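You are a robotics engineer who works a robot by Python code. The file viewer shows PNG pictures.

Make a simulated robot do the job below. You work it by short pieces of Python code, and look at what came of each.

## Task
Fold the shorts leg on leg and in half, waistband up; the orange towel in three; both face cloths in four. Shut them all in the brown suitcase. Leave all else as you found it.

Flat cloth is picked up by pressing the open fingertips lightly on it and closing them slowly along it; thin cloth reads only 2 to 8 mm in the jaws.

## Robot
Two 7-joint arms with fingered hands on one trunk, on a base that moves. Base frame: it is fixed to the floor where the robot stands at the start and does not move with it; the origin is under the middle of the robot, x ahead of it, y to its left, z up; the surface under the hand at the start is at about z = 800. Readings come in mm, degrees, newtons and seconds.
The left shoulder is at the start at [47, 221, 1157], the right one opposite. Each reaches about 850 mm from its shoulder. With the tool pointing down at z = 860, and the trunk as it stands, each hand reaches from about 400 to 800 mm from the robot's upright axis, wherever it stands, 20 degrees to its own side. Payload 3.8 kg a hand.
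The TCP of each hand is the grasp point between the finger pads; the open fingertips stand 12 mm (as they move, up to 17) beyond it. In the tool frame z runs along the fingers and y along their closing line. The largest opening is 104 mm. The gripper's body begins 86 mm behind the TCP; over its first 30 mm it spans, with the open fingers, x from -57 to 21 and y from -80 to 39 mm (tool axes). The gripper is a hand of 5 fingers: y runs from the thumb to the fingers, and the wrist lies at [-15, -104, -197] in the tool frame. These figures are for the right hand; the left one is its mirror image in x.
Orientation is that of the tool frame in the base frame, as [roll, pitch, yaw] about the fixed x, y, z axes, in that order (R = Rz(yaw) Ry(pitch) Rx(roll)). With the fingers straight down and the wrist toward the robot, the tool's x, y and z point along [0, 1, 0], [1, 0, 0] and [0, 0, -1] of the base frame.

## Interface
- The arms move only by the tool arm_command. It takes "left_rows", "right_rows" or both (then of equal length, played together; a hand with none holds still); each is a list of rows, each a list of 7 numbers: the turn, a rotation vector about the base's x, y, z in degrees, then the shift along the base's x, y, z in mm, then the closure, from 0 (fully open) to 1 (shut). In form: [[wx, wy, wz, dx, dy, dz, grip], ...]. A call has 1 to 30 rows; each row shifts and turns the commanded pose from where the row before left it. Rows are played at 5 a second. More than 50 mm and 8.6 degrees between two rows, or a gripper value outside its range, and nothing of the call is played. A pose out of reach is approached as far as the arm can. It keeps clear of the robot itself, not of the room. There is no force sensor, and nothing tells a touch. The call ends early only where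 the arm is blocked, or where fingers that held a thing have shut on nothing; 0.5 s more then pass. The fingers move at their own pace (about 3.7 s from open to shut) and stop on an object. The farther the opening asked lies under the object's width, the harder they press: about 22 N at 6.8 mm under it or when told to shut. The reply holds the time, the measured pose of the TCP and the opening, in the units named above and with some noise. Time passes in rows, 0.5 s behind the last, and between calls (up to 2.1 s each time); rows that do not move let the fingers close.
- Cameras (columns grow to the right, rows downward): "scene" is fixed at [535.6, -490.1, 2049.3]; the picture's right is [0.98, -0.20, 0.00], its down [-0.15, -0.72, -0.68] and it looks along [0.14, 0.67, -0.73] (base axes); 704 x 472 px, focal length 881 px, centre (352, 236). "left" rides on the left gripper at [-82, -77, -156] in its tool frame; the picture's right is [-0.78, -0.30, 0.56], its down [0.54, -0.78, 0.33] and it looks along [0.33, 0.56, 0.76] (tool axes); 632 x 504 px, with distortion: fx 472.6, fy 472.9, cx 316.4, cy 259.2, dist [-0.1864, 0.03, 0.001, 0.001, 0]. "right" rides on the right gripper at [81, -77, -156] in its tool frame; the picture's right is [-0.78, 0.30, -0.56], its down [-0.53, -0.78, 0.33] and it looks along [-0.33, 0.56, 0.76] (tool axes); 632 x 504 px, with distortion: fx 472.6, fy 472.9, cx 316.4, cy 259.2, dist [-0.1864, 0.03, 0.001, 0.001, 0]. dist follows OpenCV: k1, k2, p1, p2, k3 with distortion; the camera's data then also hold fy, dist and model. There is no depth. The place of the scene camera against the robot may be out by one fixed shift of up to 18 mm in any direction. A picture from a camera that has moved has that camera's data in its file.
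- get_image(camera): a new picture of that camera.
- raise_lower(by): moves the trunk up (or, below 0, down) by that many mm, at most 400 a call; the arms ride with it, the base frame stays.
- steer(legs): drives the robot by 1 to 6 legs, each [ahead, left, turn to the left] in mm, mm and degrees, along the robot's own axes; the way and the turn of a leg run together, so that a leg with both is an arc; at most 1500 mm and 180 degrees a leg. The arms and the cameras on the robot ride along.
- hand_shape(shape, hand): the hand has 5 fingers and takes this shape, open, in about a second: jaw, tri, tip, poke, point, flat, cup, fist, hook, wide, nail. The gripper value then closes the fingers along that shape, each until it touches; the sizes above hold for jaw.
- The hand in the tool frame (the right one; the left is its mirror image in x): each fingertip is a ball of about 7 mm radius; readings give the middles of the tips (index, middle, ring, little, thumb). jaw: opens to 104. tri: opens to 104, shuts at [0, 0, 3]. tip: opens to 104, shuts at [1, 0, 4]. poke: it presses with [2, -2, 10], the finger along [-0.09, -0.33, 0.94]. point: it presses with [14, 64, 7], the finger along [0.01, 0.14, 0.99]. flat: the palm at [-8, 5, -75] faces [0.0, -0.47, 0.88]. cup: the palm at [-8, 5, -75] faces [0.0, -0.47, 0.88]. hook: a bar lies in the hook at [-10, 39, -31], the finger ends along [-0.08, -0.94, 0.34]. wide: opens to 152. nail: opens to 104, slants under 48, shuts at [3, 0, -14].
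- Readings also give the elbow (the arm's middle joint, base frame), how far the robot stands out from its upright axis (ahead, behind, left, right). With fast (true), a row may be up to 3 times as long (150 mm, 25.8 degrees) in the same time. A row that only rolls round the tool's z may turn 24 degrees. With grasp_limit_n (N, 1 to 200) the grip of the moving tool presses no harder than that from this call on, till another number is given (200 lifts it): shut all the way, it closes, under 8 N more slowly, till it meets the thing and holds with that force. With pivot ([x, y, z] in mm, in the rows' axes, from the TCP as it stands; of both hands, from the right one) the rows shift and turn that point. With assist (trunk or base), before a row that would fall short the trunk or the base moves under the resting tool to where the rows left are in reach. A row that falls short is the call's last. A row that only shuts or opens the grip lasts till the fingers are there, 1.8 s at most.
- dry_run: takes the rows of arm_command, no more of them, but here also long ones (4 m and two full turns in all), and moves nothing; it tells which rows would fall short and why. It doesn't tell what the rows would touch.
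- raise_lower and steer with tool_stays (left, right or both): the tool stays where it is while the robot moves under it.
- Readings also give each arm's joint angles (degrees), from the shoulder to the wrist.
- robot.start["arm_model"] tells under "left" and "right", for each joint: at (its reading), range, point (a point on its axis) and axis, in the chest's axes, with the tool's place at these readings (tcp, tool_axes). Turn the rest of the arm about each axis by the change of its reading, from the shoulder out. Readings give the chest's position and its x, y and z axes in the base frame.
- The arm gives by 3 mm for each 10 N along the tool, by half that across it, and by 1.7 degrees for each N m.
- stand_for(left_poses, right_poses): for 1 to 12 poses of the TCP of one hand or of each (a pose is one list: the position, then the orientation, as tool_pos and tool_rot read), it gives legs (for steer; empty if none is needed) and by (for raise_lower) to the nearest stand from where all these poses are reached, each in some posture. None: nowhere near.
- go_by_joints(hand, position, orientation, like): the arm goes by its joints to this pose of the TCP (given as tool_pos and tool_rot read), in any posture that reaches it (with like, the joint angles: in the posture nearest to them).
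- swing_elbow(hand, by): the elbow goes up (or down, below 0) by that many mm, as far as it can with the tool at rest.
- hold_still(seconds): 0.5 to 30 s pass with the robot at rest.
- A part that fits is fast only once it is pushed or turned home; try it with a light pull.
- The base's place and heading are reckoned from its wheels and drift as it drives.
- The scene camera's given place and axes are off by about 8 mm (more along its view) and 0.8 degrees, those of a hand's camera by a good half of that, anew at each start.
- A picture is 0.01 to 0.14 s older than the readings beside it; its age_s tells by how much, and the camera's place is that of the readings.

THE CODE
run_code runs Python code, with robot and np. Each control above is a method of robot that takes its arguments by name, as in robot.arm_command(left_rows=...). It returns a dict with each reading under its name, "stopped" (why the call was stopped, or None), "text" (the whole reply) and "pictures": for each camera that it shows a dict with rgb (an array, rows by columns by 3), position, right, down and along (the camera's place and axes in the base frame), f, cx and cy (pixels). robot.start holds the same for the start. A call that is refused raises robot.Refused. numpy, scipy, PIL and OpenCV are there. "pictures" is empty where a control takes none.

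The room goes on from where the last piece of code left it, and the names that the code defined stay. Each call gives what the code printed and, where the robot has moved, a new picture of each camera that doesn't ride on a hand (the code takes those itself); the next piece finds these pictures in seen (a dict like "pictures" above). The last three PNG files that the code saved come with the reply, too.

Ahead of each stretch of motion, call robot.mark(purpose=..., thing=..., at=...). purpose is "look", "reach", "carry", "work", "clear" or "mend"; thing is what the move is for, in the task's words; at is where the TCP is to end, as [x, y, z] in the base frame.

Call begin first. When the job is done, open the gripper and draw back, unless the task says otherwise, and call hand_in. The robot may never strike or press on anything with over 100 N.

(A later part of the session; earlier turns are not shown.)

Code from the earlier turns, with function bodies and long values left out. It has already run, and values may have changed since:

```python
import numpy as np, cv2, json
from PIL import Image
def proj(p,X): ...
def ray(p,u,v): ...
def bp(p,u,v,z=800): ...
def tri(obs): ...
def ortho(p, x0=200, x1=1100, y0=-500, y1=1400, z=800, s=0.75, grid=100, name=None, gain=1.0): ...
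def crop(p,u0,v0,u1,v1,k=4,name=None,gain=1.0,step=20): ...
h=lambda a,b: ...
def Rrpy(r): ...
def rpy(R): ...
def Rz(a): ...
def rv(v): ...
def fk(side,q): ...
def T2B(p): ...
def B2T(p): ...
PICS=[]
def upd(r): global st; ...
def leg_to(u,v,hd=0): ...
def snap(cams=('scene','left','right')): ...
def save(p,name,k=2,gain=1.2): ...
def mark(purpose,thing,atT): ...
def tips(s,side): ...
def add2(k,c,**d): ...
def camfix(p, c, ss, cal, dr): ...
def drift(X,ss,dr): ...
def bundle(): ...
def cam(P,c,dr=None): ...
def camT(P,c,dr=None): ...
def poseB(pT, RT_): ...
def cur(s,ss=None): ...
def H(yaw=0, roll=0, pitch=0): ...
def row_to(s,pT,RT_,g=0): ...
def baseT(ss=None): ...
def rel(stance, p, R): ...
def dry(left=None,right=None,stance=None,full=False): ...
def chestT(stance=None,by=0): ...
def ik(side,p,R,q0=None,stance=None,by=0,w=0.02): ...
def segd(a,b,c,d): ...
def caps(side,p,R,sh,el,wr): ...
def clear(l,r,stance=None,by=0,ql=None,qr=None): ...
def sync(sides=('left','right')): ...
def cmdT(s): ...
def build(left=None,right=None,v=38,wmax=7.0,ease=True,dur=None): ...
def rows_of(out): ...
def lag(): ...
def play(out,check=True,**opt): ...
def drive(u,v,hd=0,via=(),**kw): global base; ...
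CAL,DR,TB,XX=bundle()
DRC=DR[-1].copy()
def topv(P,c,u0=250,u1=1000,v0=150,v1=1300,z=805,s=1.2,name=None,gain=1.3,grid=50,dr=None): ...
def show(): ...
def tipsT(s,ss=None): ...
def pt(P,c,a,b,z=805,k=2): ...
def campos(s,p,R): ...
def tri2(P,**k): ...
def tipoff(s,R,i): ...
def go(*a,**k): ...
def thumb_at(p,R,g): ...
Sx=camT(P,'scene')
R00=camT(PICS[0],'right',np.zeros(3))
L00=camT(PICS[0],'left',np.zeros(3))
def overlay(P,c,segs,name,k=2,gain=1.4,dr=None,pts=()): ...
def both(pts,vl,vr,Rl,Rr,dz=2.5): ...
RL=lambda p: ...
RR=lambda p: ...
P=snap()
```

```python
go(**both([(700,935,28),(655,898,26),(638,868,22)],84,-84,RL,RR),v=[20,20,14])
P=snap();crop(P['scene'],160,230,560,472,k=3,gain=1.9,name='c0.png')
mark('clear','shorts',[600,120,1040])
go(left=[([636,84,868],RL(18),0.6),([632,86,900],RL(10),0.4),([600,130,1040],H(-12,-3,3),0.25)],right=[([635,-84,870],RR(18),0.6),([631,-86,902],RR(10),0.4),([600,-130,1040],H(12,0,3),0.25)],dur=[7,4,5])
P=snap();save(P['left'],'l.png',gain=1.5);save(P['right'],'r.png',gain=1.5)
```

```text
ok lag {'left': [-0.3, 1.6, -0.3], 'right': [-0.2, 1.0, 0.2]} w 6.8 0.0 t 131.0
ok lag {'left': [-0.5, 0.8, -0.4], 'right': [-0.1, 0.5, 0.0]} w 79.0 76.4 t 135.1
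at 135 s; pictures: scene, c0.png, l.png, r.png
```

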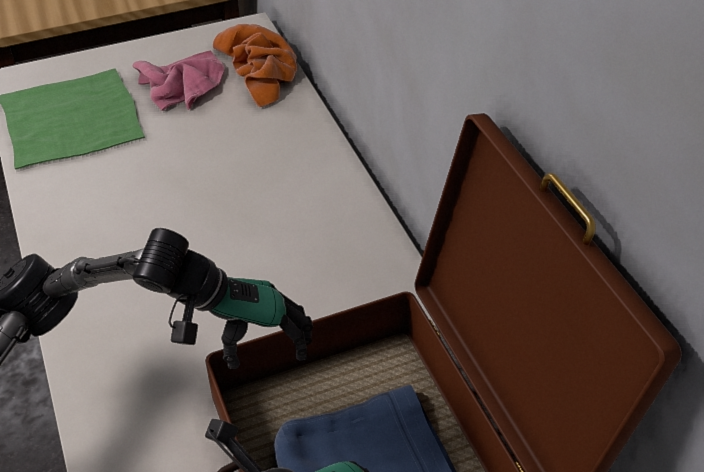

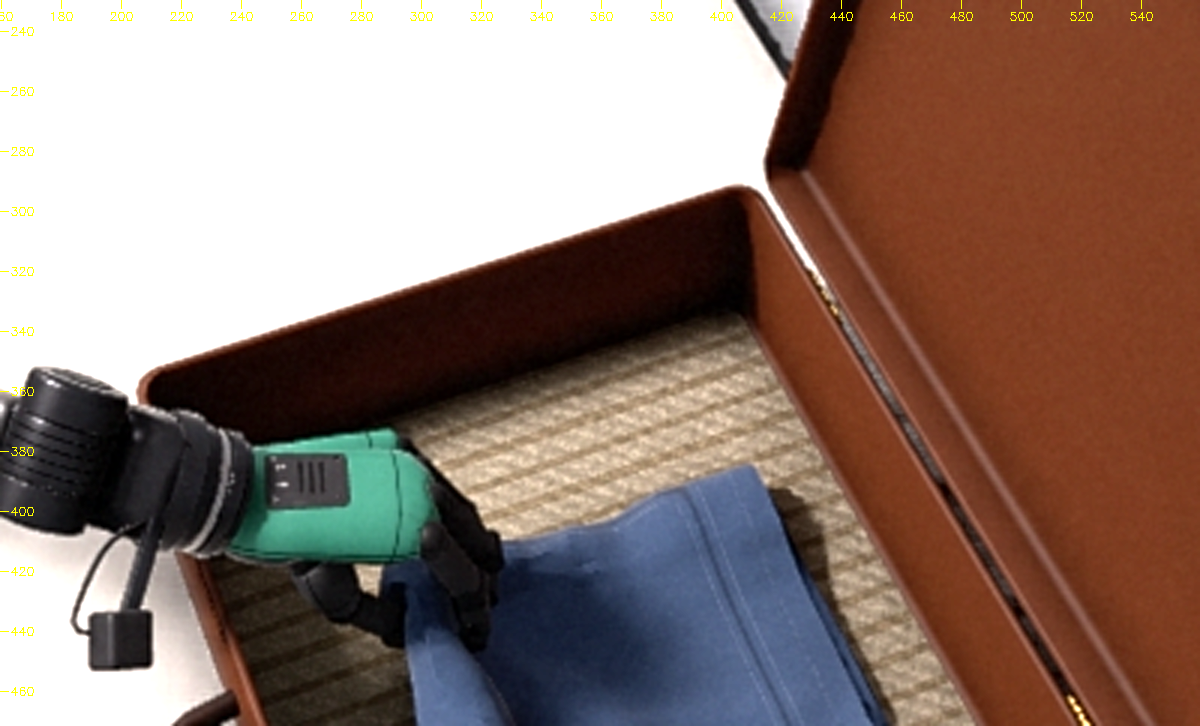

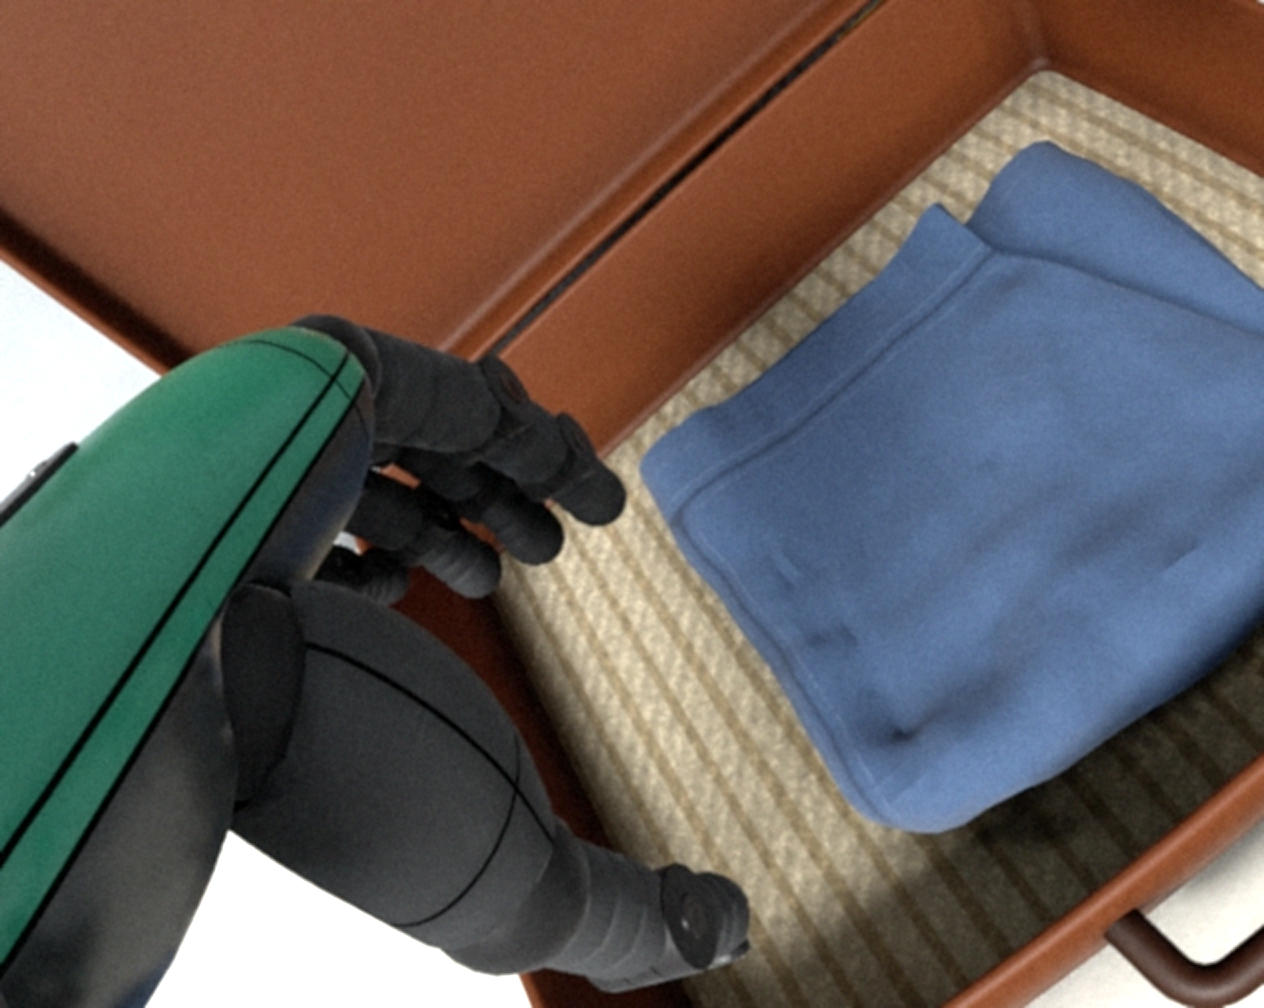

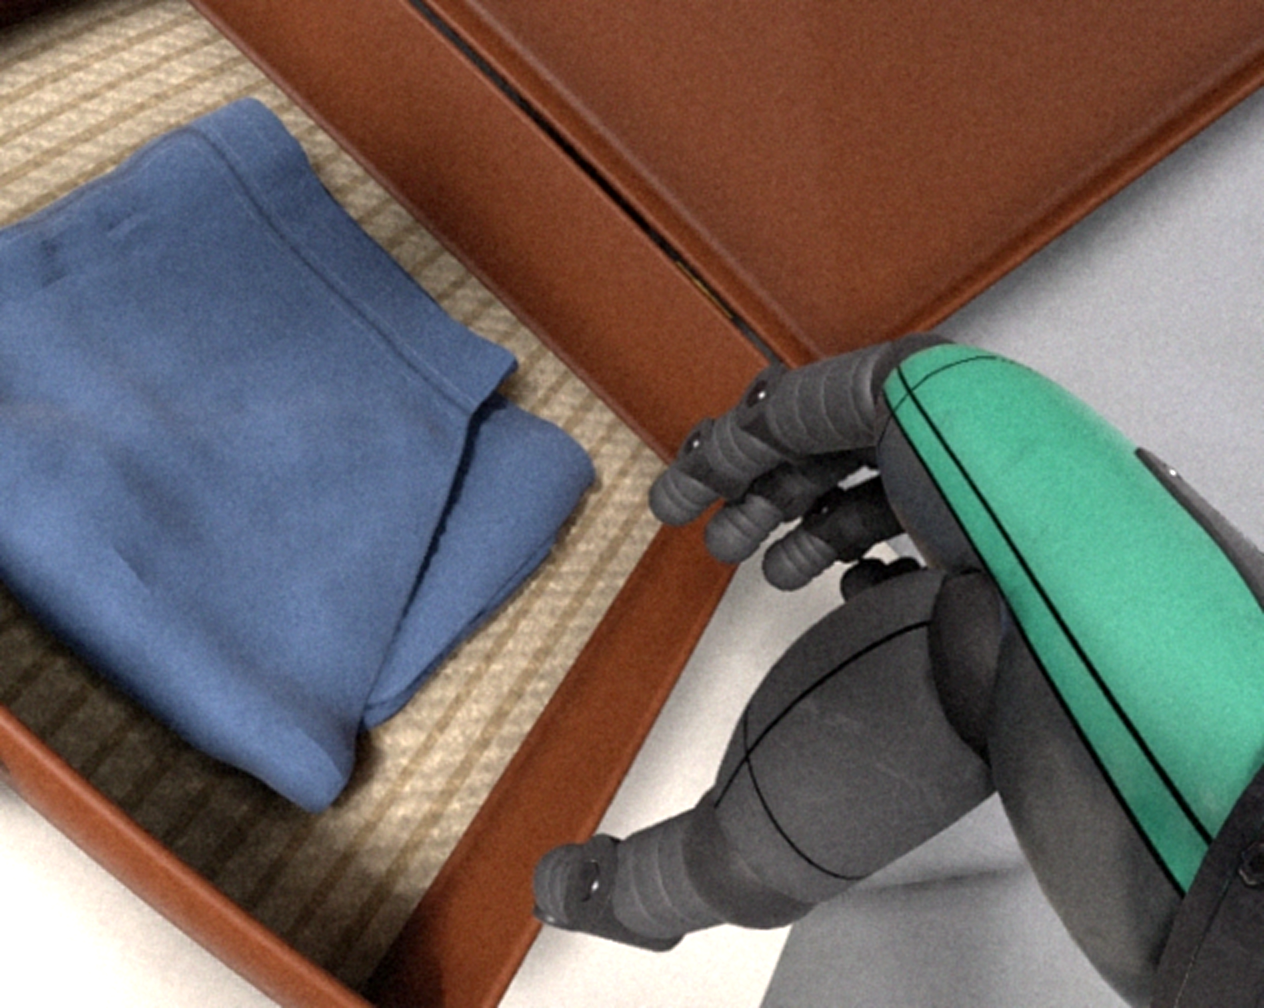

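```python
print('waist corner',tri2(P,left=(938,203),right=(514,356)),'hem corner',tri2(P,left=(1043,141),right=(594,480)),'waist fold',tri2(P,left=(645,460),right=(250,99),scene=(820,770)))
a=topv(P,'left',u0=520,u1=920,v0=-220,v1=290,z=828,s=1.3,gain=1.3);b=topv(P,'right',u0=520,u1=920,v0=-220,v1=290,z=828,s=1.3,gain=1.3)
Image.fromarray(np.hstack([a,b])).save('o1.png')
ims=[crop(PICS[1]['left'],250,100,440,260,k=4,gain=1.2,step=0),crop(PICS[2]['left'],200,55,390,215,k=4,gain=1.2,step=0)]
ims2=[crop(PICS[3]['left'],190,155,380,365,k=4,gain=1.2,step=0),crop(P['scene'],205,15,300,120,k=8,gain=1.5,step=0)]
Image.fromarray(np.vstack([np.hstack(ims),np.hstack(ims2)])).save('c1.png')
```

```text
waist corner (array([818.5, -62.6, 850.3]), [array([0.2, 0.2]), array([ 0.2, -0.2])]) hem corner (array([ 834.7, -140.3,  810.3]), [array([1.7, 2. ]), array([ 1.8, -1.8])]) waist fold (array([840.5, 132. , 830.5]), [array([-0.2,  0.9]), array([ 0.9, -1.1]), array([-0.1,  0.7])])
at 135 s; pictures: o1.png, c1.png
```

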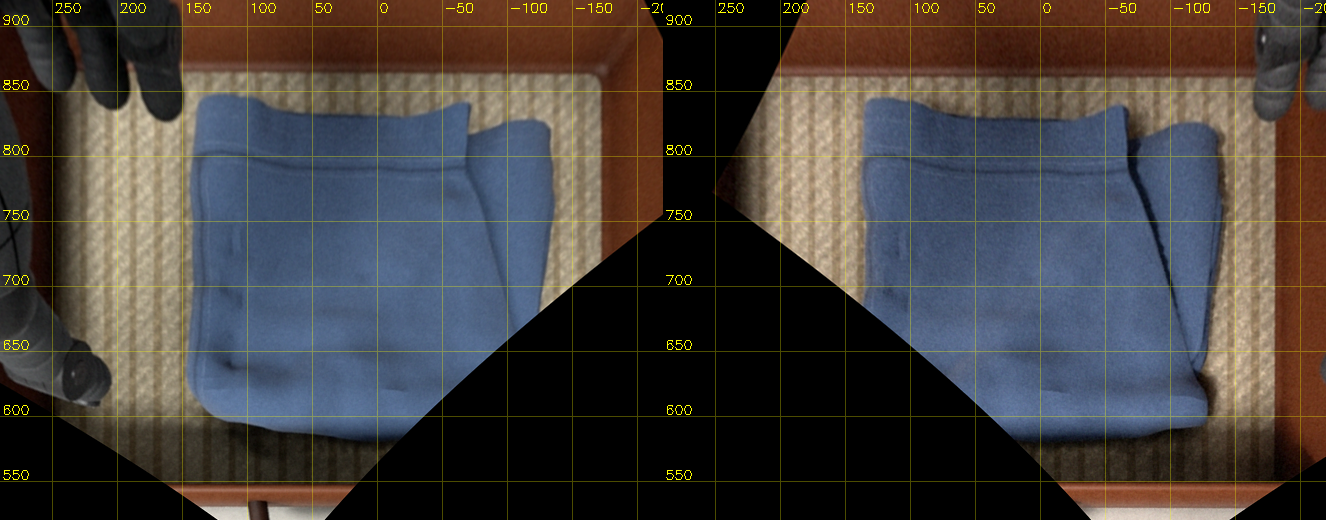

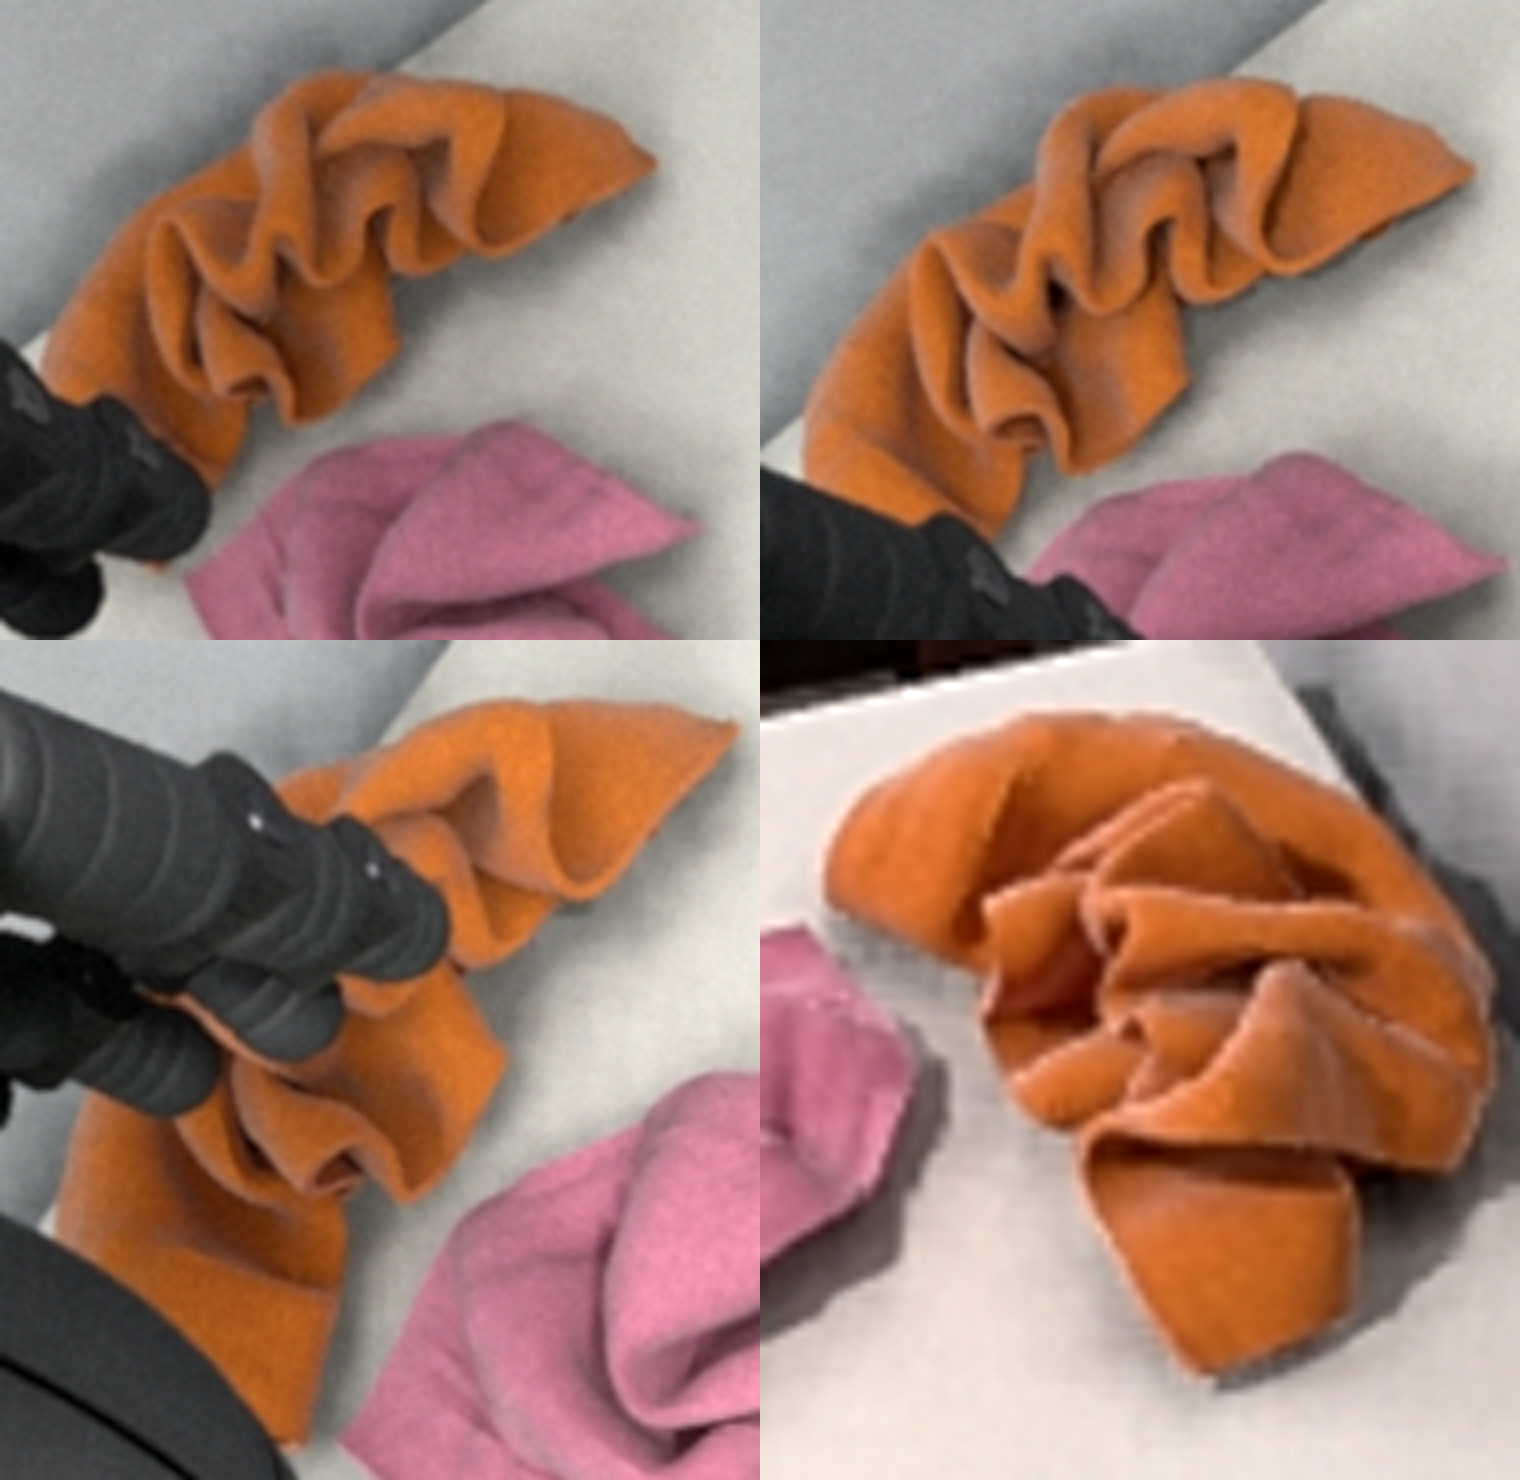

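```python
mark('reach','orange towel',[885,985,812])
drive(0,890,-25,via=[(5,500,-12)])
go(left=[([740,930,1030],H(-10,0,0),0.4)],v=36)
show()
P=snap();save(P['left'],'l.png',gain=1.3);save(P['right'],'r.png',gain=1.3)
```

```text
legs [[-90.6, 560.8, -9.1], [-128.8, 369.1, -13.0]] base [ 11.7 906.1 -25. ] t 141.6
ok lag {'left': [0.2, -0.4, -0.1], 'right': [-0.0, -0.7, -0.4]} w 61.9 76.4 t 143.1
left T [ 740.2  929.6 1029.9] rpyT [-1.798e+02  1.000e-01  8.000e+01] w 61.9 elbowT [ 469. 1170. 1037.] q [108, 50, -54, 83, 60, -98, 36]
right T [ 520.3  629.5 1040.2] rpyT [ 1.769e+02 -1.000e-01  7.940e+01] w 76.4 elbowT [ 174.  440. 1101.] q [124, 33, -74, 98, -104, 87, -129]
base [ 11.6 906.1 -25. ] chest z 1029.0 travel [-113.0, 344.0] t 143.1
at 143 s; pictures: scene, l.png, r.png
```

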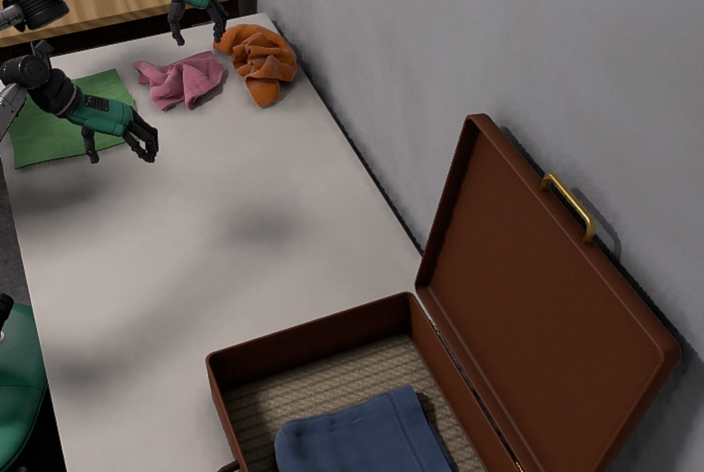

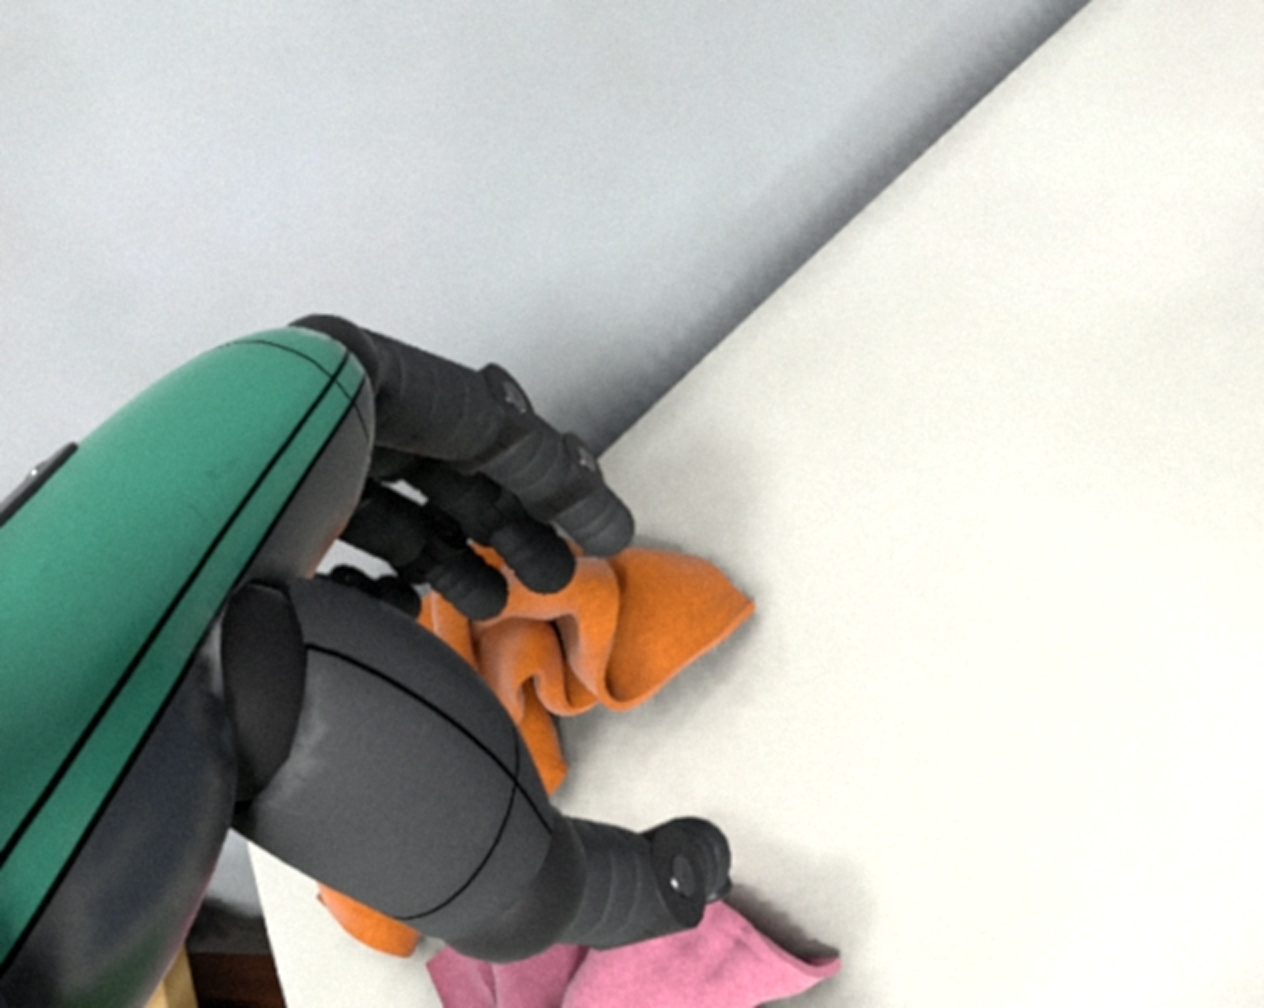

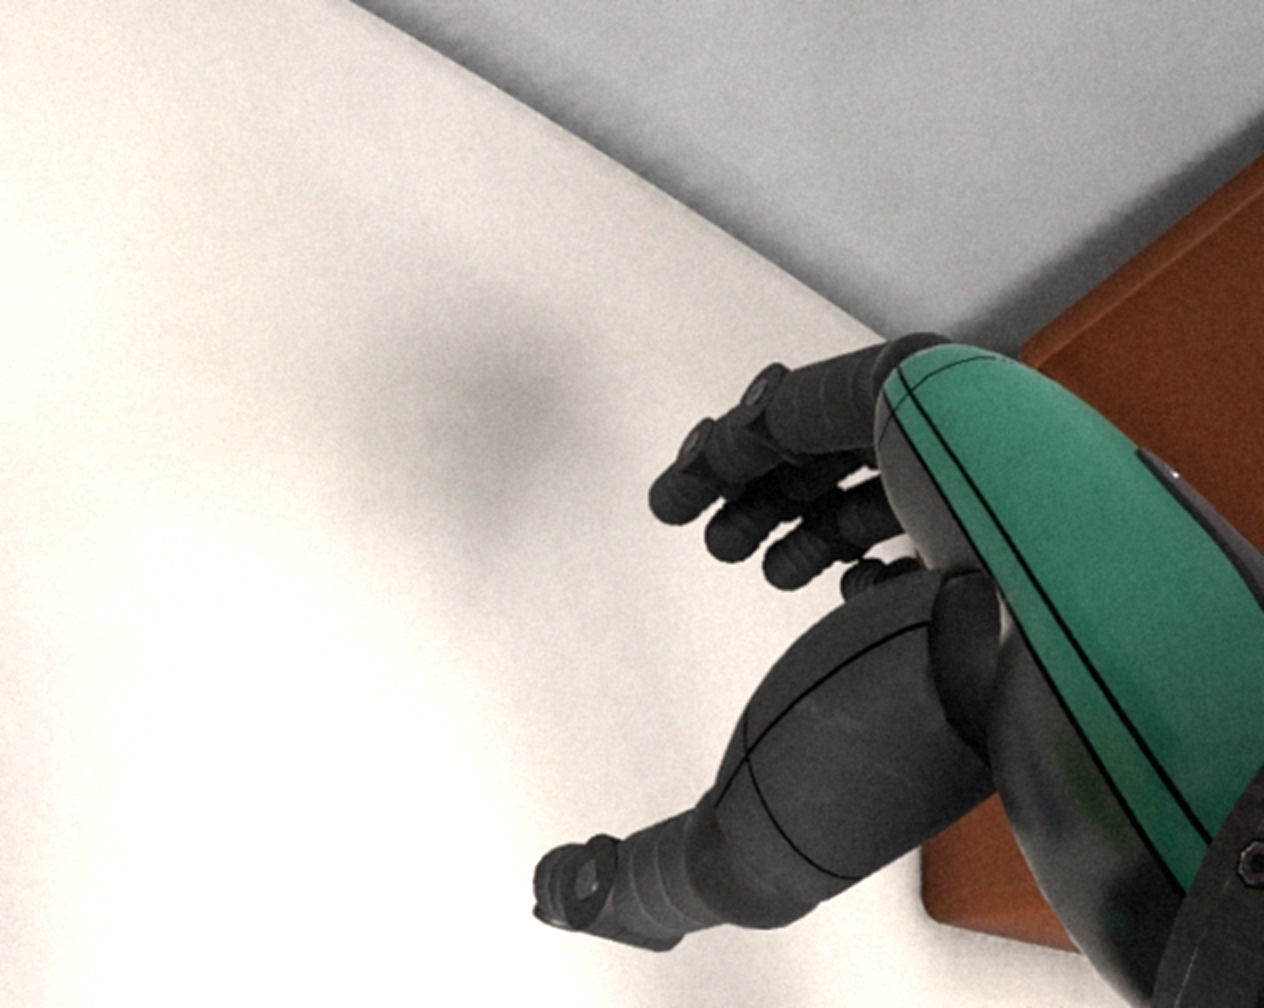

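```python
print('tow',pt(P,'left',755,606,805.6),'pk1',pt(P,'left',841,966,804),'back',pt(P,'left',1090,1,800),pt(P,'left',600,455,800),pt(P,'right',352,1,800),pt(P,'right',885,342,800))
print('case side',pt(P,'right',921,860,803),'front',pt(P,'right',1000,939,803))
PA=P
S1=camT(P,'scene');L5=camT(P,'left')
def mt(obs): 
    X,e=tri([(c,*h(a,b)) for c,a,b in obs]);return X.round(1),[x.tolist() for x in e]
L1=camT(PICS[1],'left',DR[1]);L2=camT(PICS[2],'left',DR[1]);L3=camT(PICS[3],'left',DR[2])
print('shoulder of flap',mt([(S1,556,197),(L5,711,562)]))
a=crop(P['left'],230,240,400,400,k=5,gain=1.2,step=10)
b=topv(P,'left',u0=800,u1=1000,v0=900,v1=1100,z=812,s=4,gain=1.2,grid=20)
Image.fromarray(np.hstack([a,b])).save('c1.png')
```

```text
tow [864.9 949.9 805.6] pk1 [ 712.9 1004.6  804. ] back [1003.8  610.3  800. ] [1006.2  975.5  800. ] [1004.   764.1  800. ] [999.2 279.9 800. ]
case side [581.6 258.6 803. ] front [543.5 177.3 803. ]
shoulder of flap (array([899.4, 955.2, 812.5]), [[-1.1, 1.3], [-3.2, -2.4]])
at 143 s; pictures: c1.png
```

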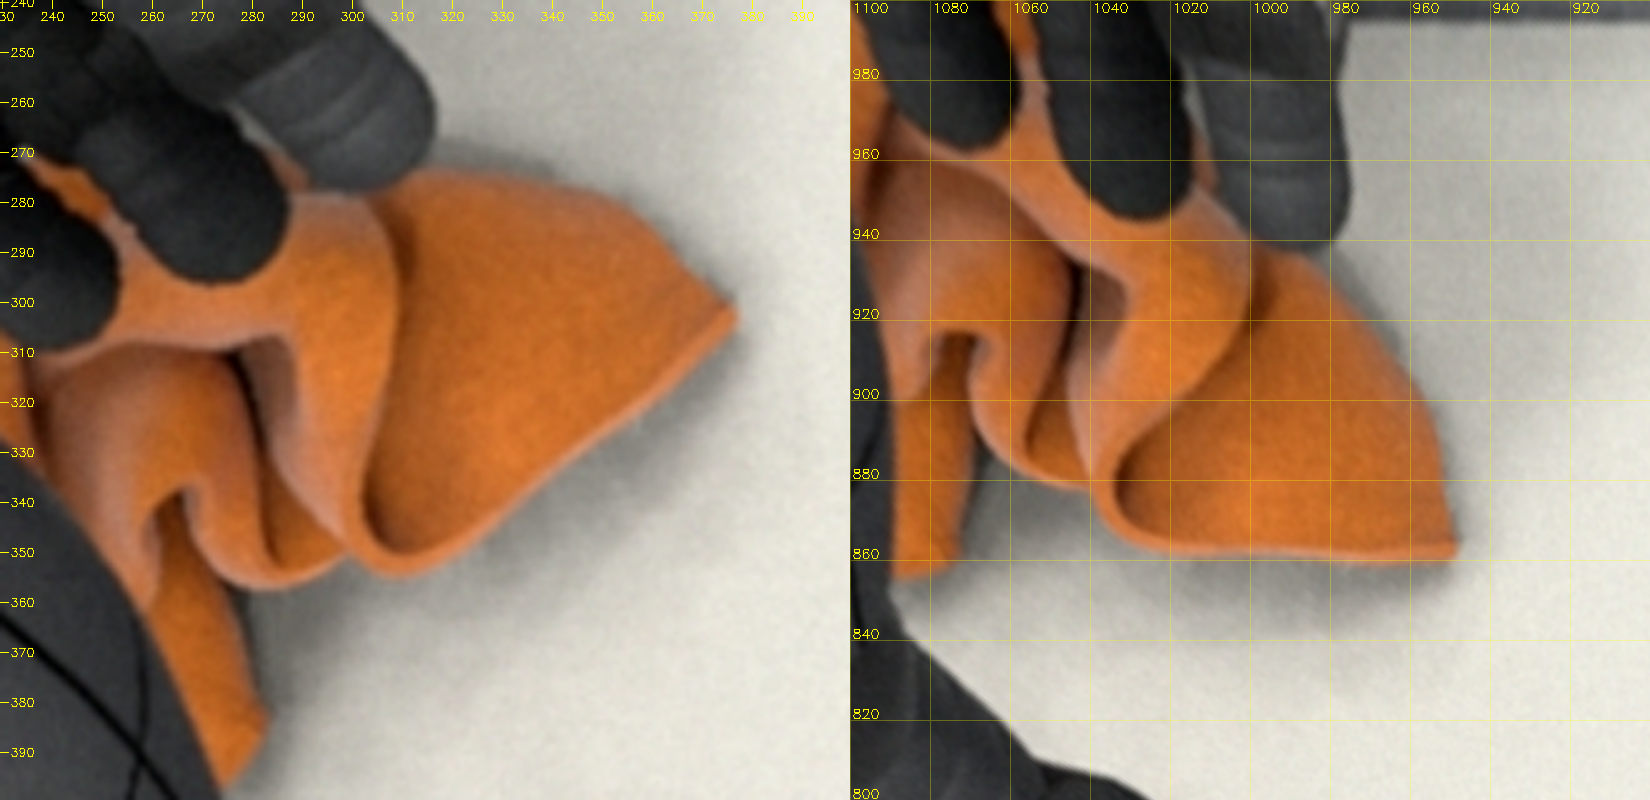

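```python
def adj(du,dv,dth=0):
    global DRC
    d=T2B([du,dv,0]);DRC=DRC+np.array([d[0],d[1],dth])
adj(-8,3)
A_=H(-8,0,12)
print(dry(left=[([872,975,822],A_)]))
go(left=[([860,968,900],A_,0.3),([872,974,845],A_,0.28),([872,974,819.5],A_,0.28)],v=[36,28,10])
print(tipsT('left').round(1))
P=snap(('left',));save(P['left'],'l0.png',gain=1.3)
go(left=[([873,974,813],A_,1.0),(None,)],dur=[14,3],ease=False)
print(tipsT('left').round(1))
P=snap();save(P['left'],'l.png',gain=1.3)
```

```text
every row is in reach
ok lag {'left': [-0.2, -0.1, 2.8], 'right': [-0.3, -0.7, -0.5]} w 75.6 76.4 t 145.8
[[ 914.6  961.7  827.1]
 [ 916.9  978.7  827.7]
 [ 919.6  995.2  830.2]
 [ 919.7 1010.2  844.4]
 [ 829.2  979.4  810.6]]
ok lag {'left': [0.3, -0.4, 0.7], 'right': [-0.0, -0.7, -0.5]} w 9.9 76.4 t 153.4
[[ 885.2  965.2  812.3]
 [ 886.2  981.5  814.1]
 [ 884.7 1000.8  815.8]
 [ 885.9 1015.1  827.7]
 [ 868.6  972.4  812.7]]
at 154 s; pictures: scene, l0.png, l.png
```

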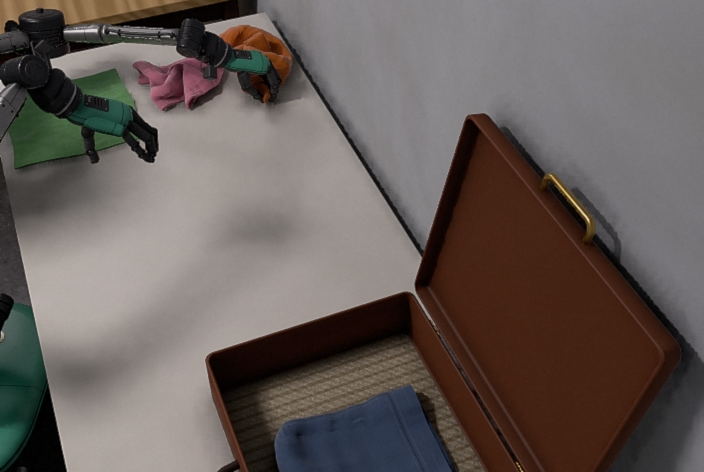

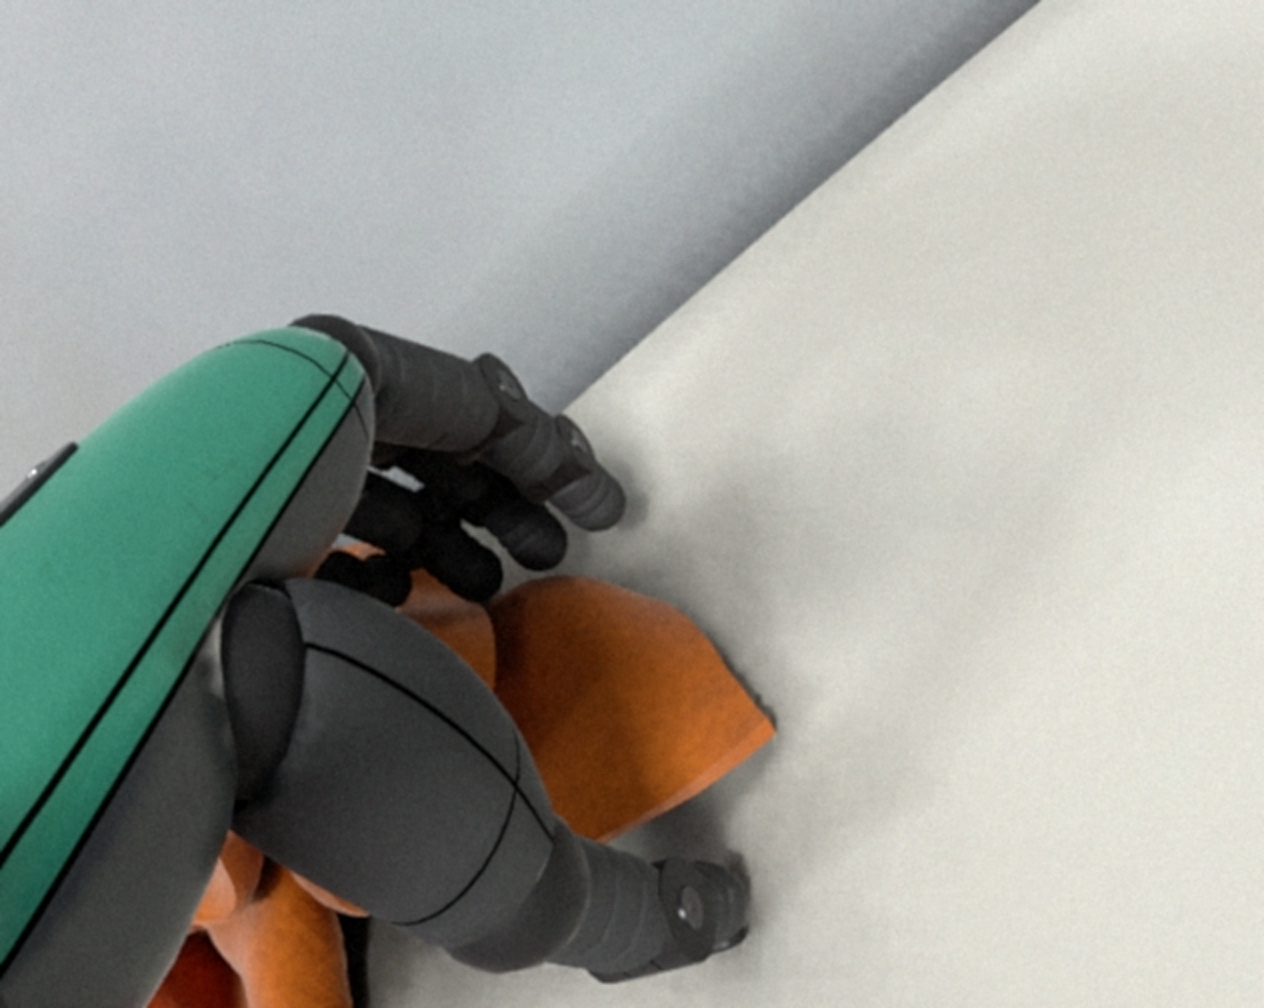

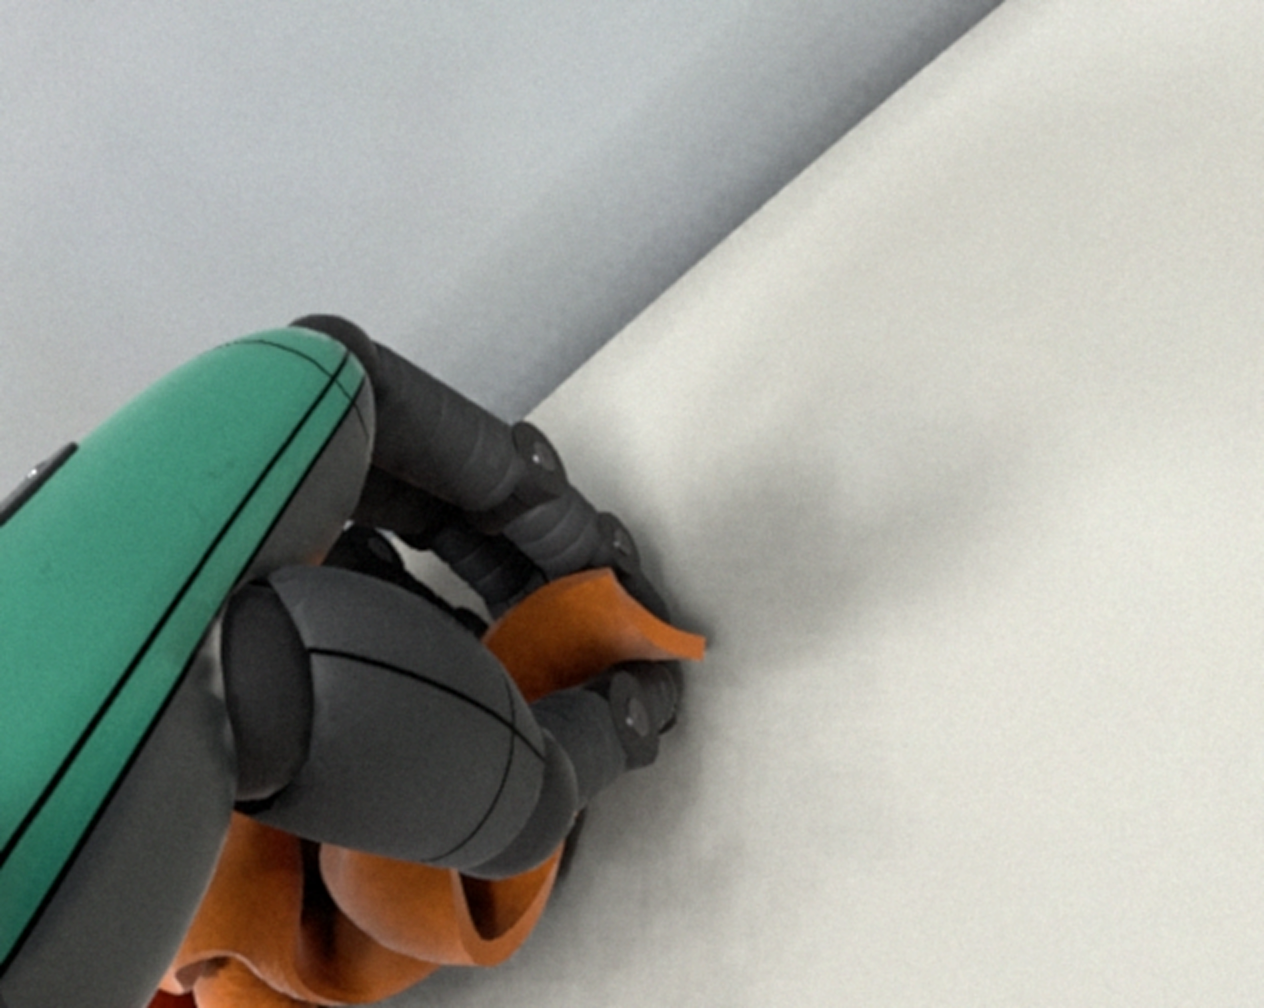

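```python
show()
P=snap(['scene','left','right'])
save(P['scene'],'s.png')
save(P['left'],'l.png')
save(P['right'],'r.png')
import inspect
```

```text
left T [873.3 973.6 813.7] rpyT [168.1   0.   82.1] w 9.9 elbowT [ 454. 1179.  959.] q [87, 51, -62, 67, 47, -54, 36]
right T [ 512.3  632.5 1040.1] rpyT [176.9  -0.2  79.4] w 76.4 elbowT [ 166.  443. 1100.] q [125, 33, -74, 98, -104, 87, -129]
base [  3.6 909.1 -25. ] chest z 1027.9 travel [-113.0, 344.0] t 153.4
at 156 s; pictures: s.png, l.png, r.png
```

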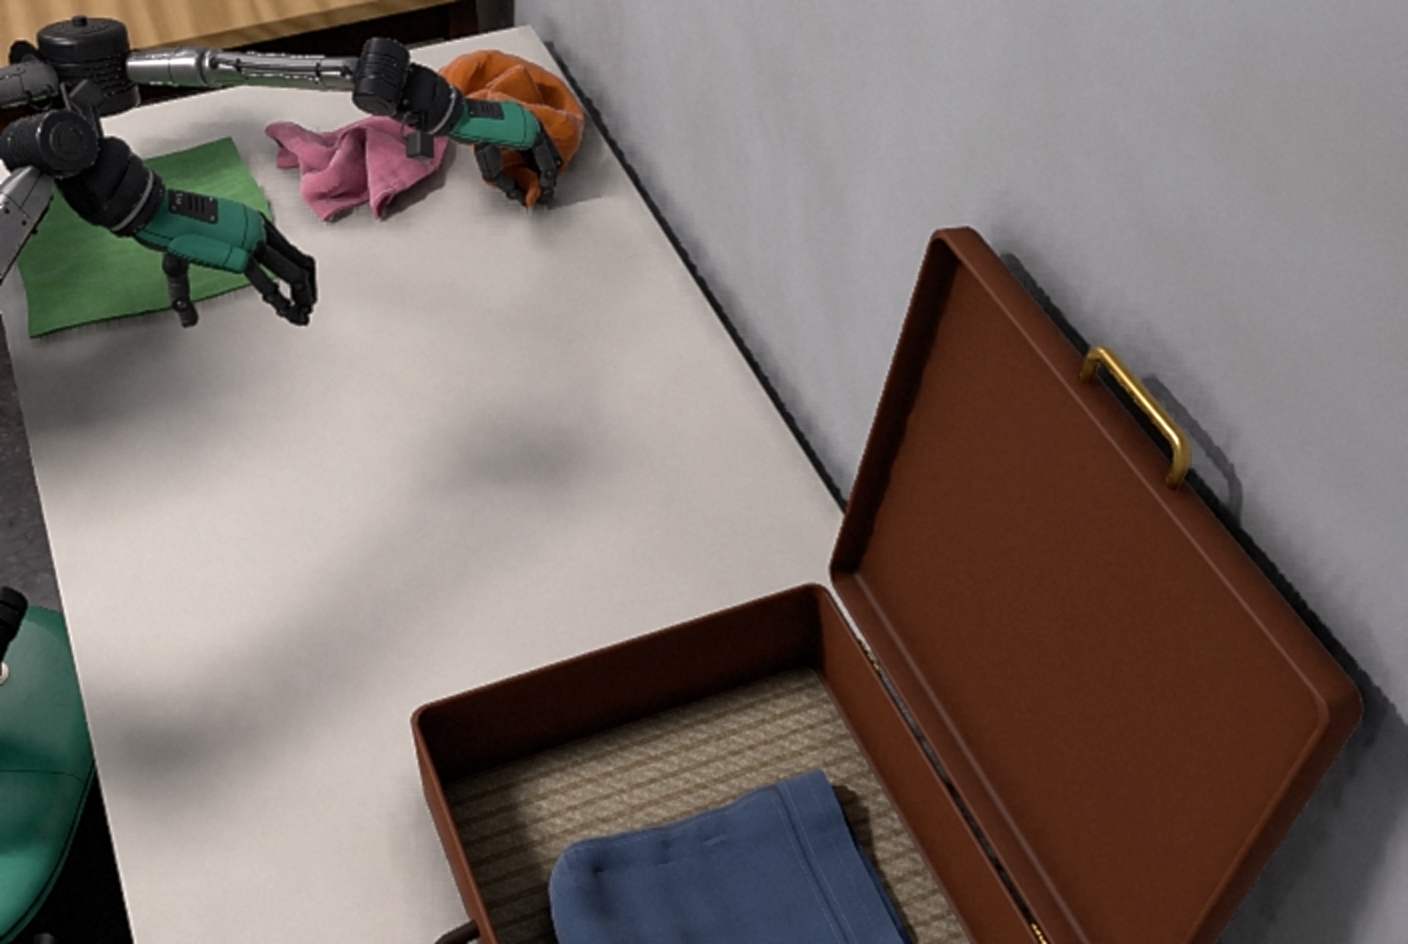

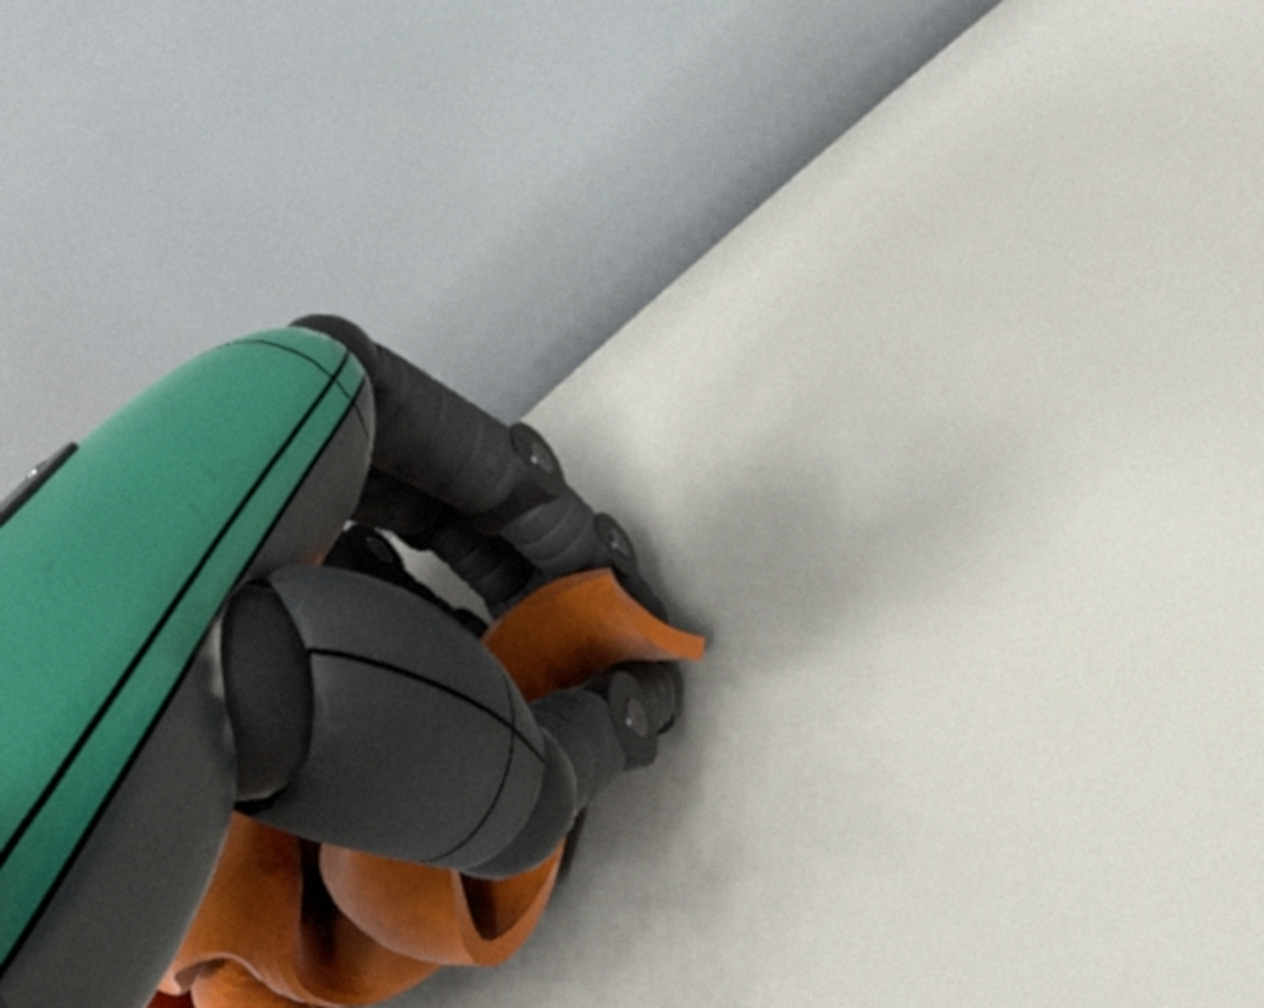

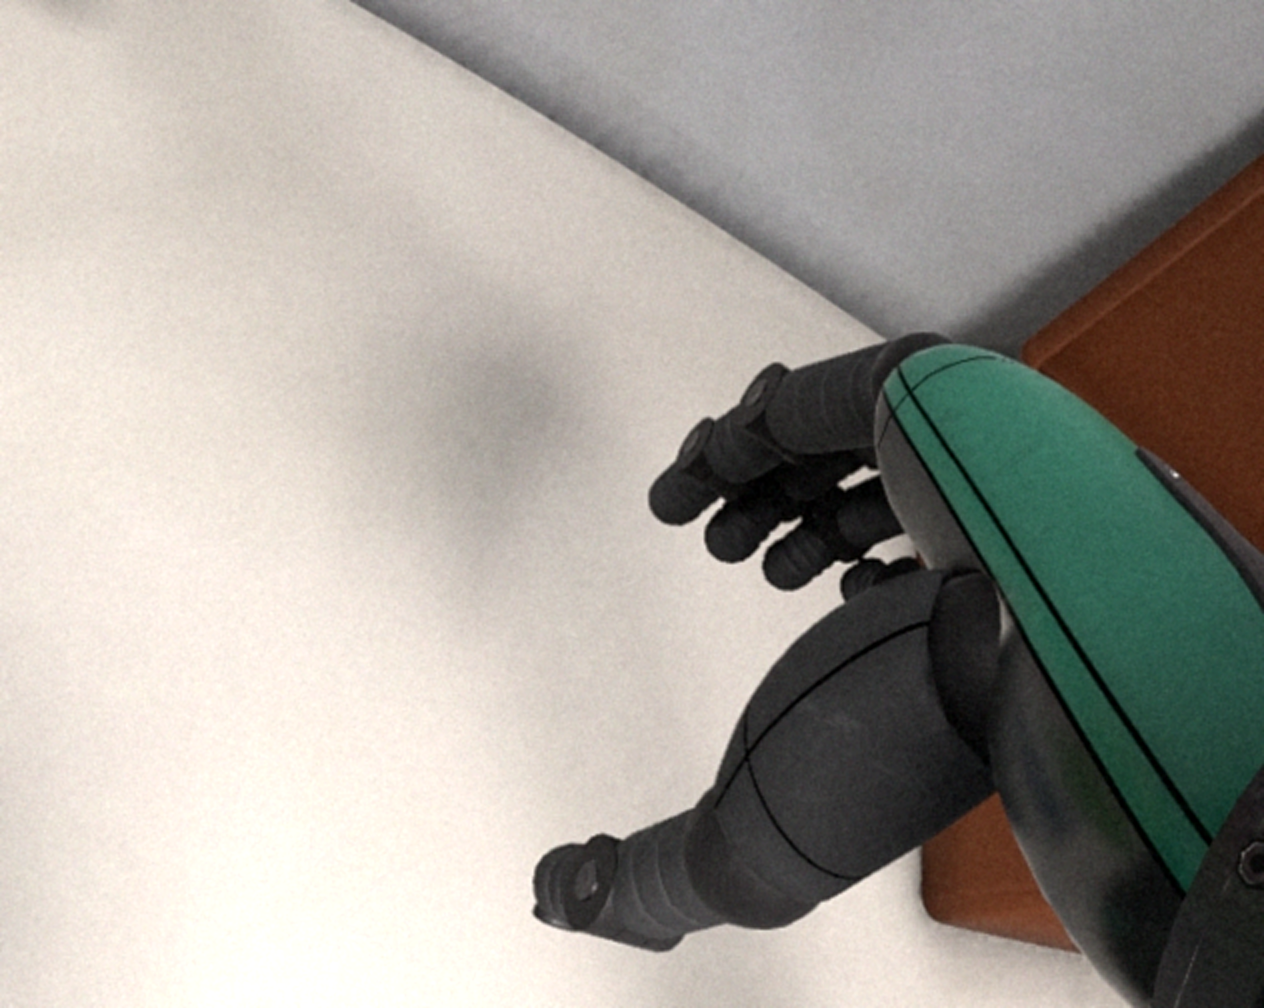

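```python
print(dry(left=[([870,940,900],H(-10,0,14),1),([840,850,1050],H(-15,0,25),1),([780,760,1200],H(-20,0,40),1),([740,720,1330],H(-25,0,60),1)]))
```

```text
every row is in reach
at 158 s; pictures: scene
```

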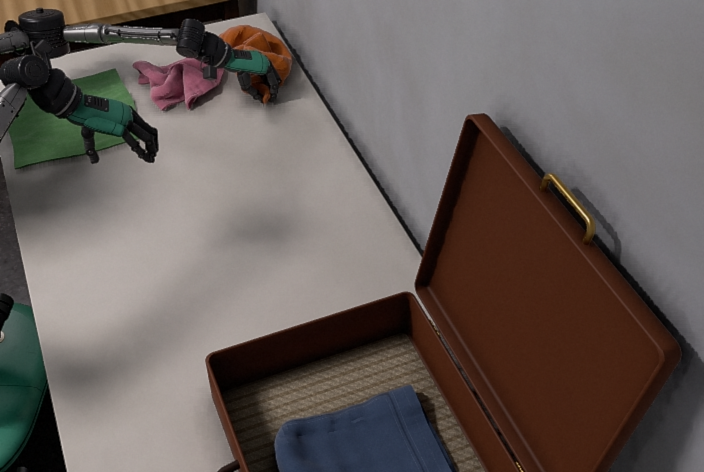

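```python
mark('carry','orange towel',[760,720,1300])
go(left=[([870,950,890],H(-10,0,14),1),([860,870,1040],H(-15,0,25),1),([825,785,1190],H(-20,0,40),1),([760,720,1300],H(-25,0,55),1)],v=40)
P=snap(['scene','left','right'])
save(P['scene'],'s.png');save(P['left'],'l.png');save(P['right'],'r.png');show()
```

```text
ok lag {'left': [0.2, -1.0, -0.4], 'right': [0.2, -0.9, -0.6]} w 6.1 76.4 t 162.0
left T [ 760.2  719.  1299.6] rpyT [125.2   0.2  65.1] w 6.1 elbowT [ 465. 1051. 1109.] q [124, 25, -57, 68, 30, -59, 41]
right T [ 512.6  632.4 1040. ] rpyT [176.9  -0.2  79.4] w 76.4 elbowT [ 166.  443. 1101.] q [124, 33, -74, 98, -104, 87, -129]
base [  3.6 909.1 -25. ] chest z 1028.9 travel [-113.0, 344.0] t 162.0
at 162 s; pictures: scene, s.png, l.png, r.png
```

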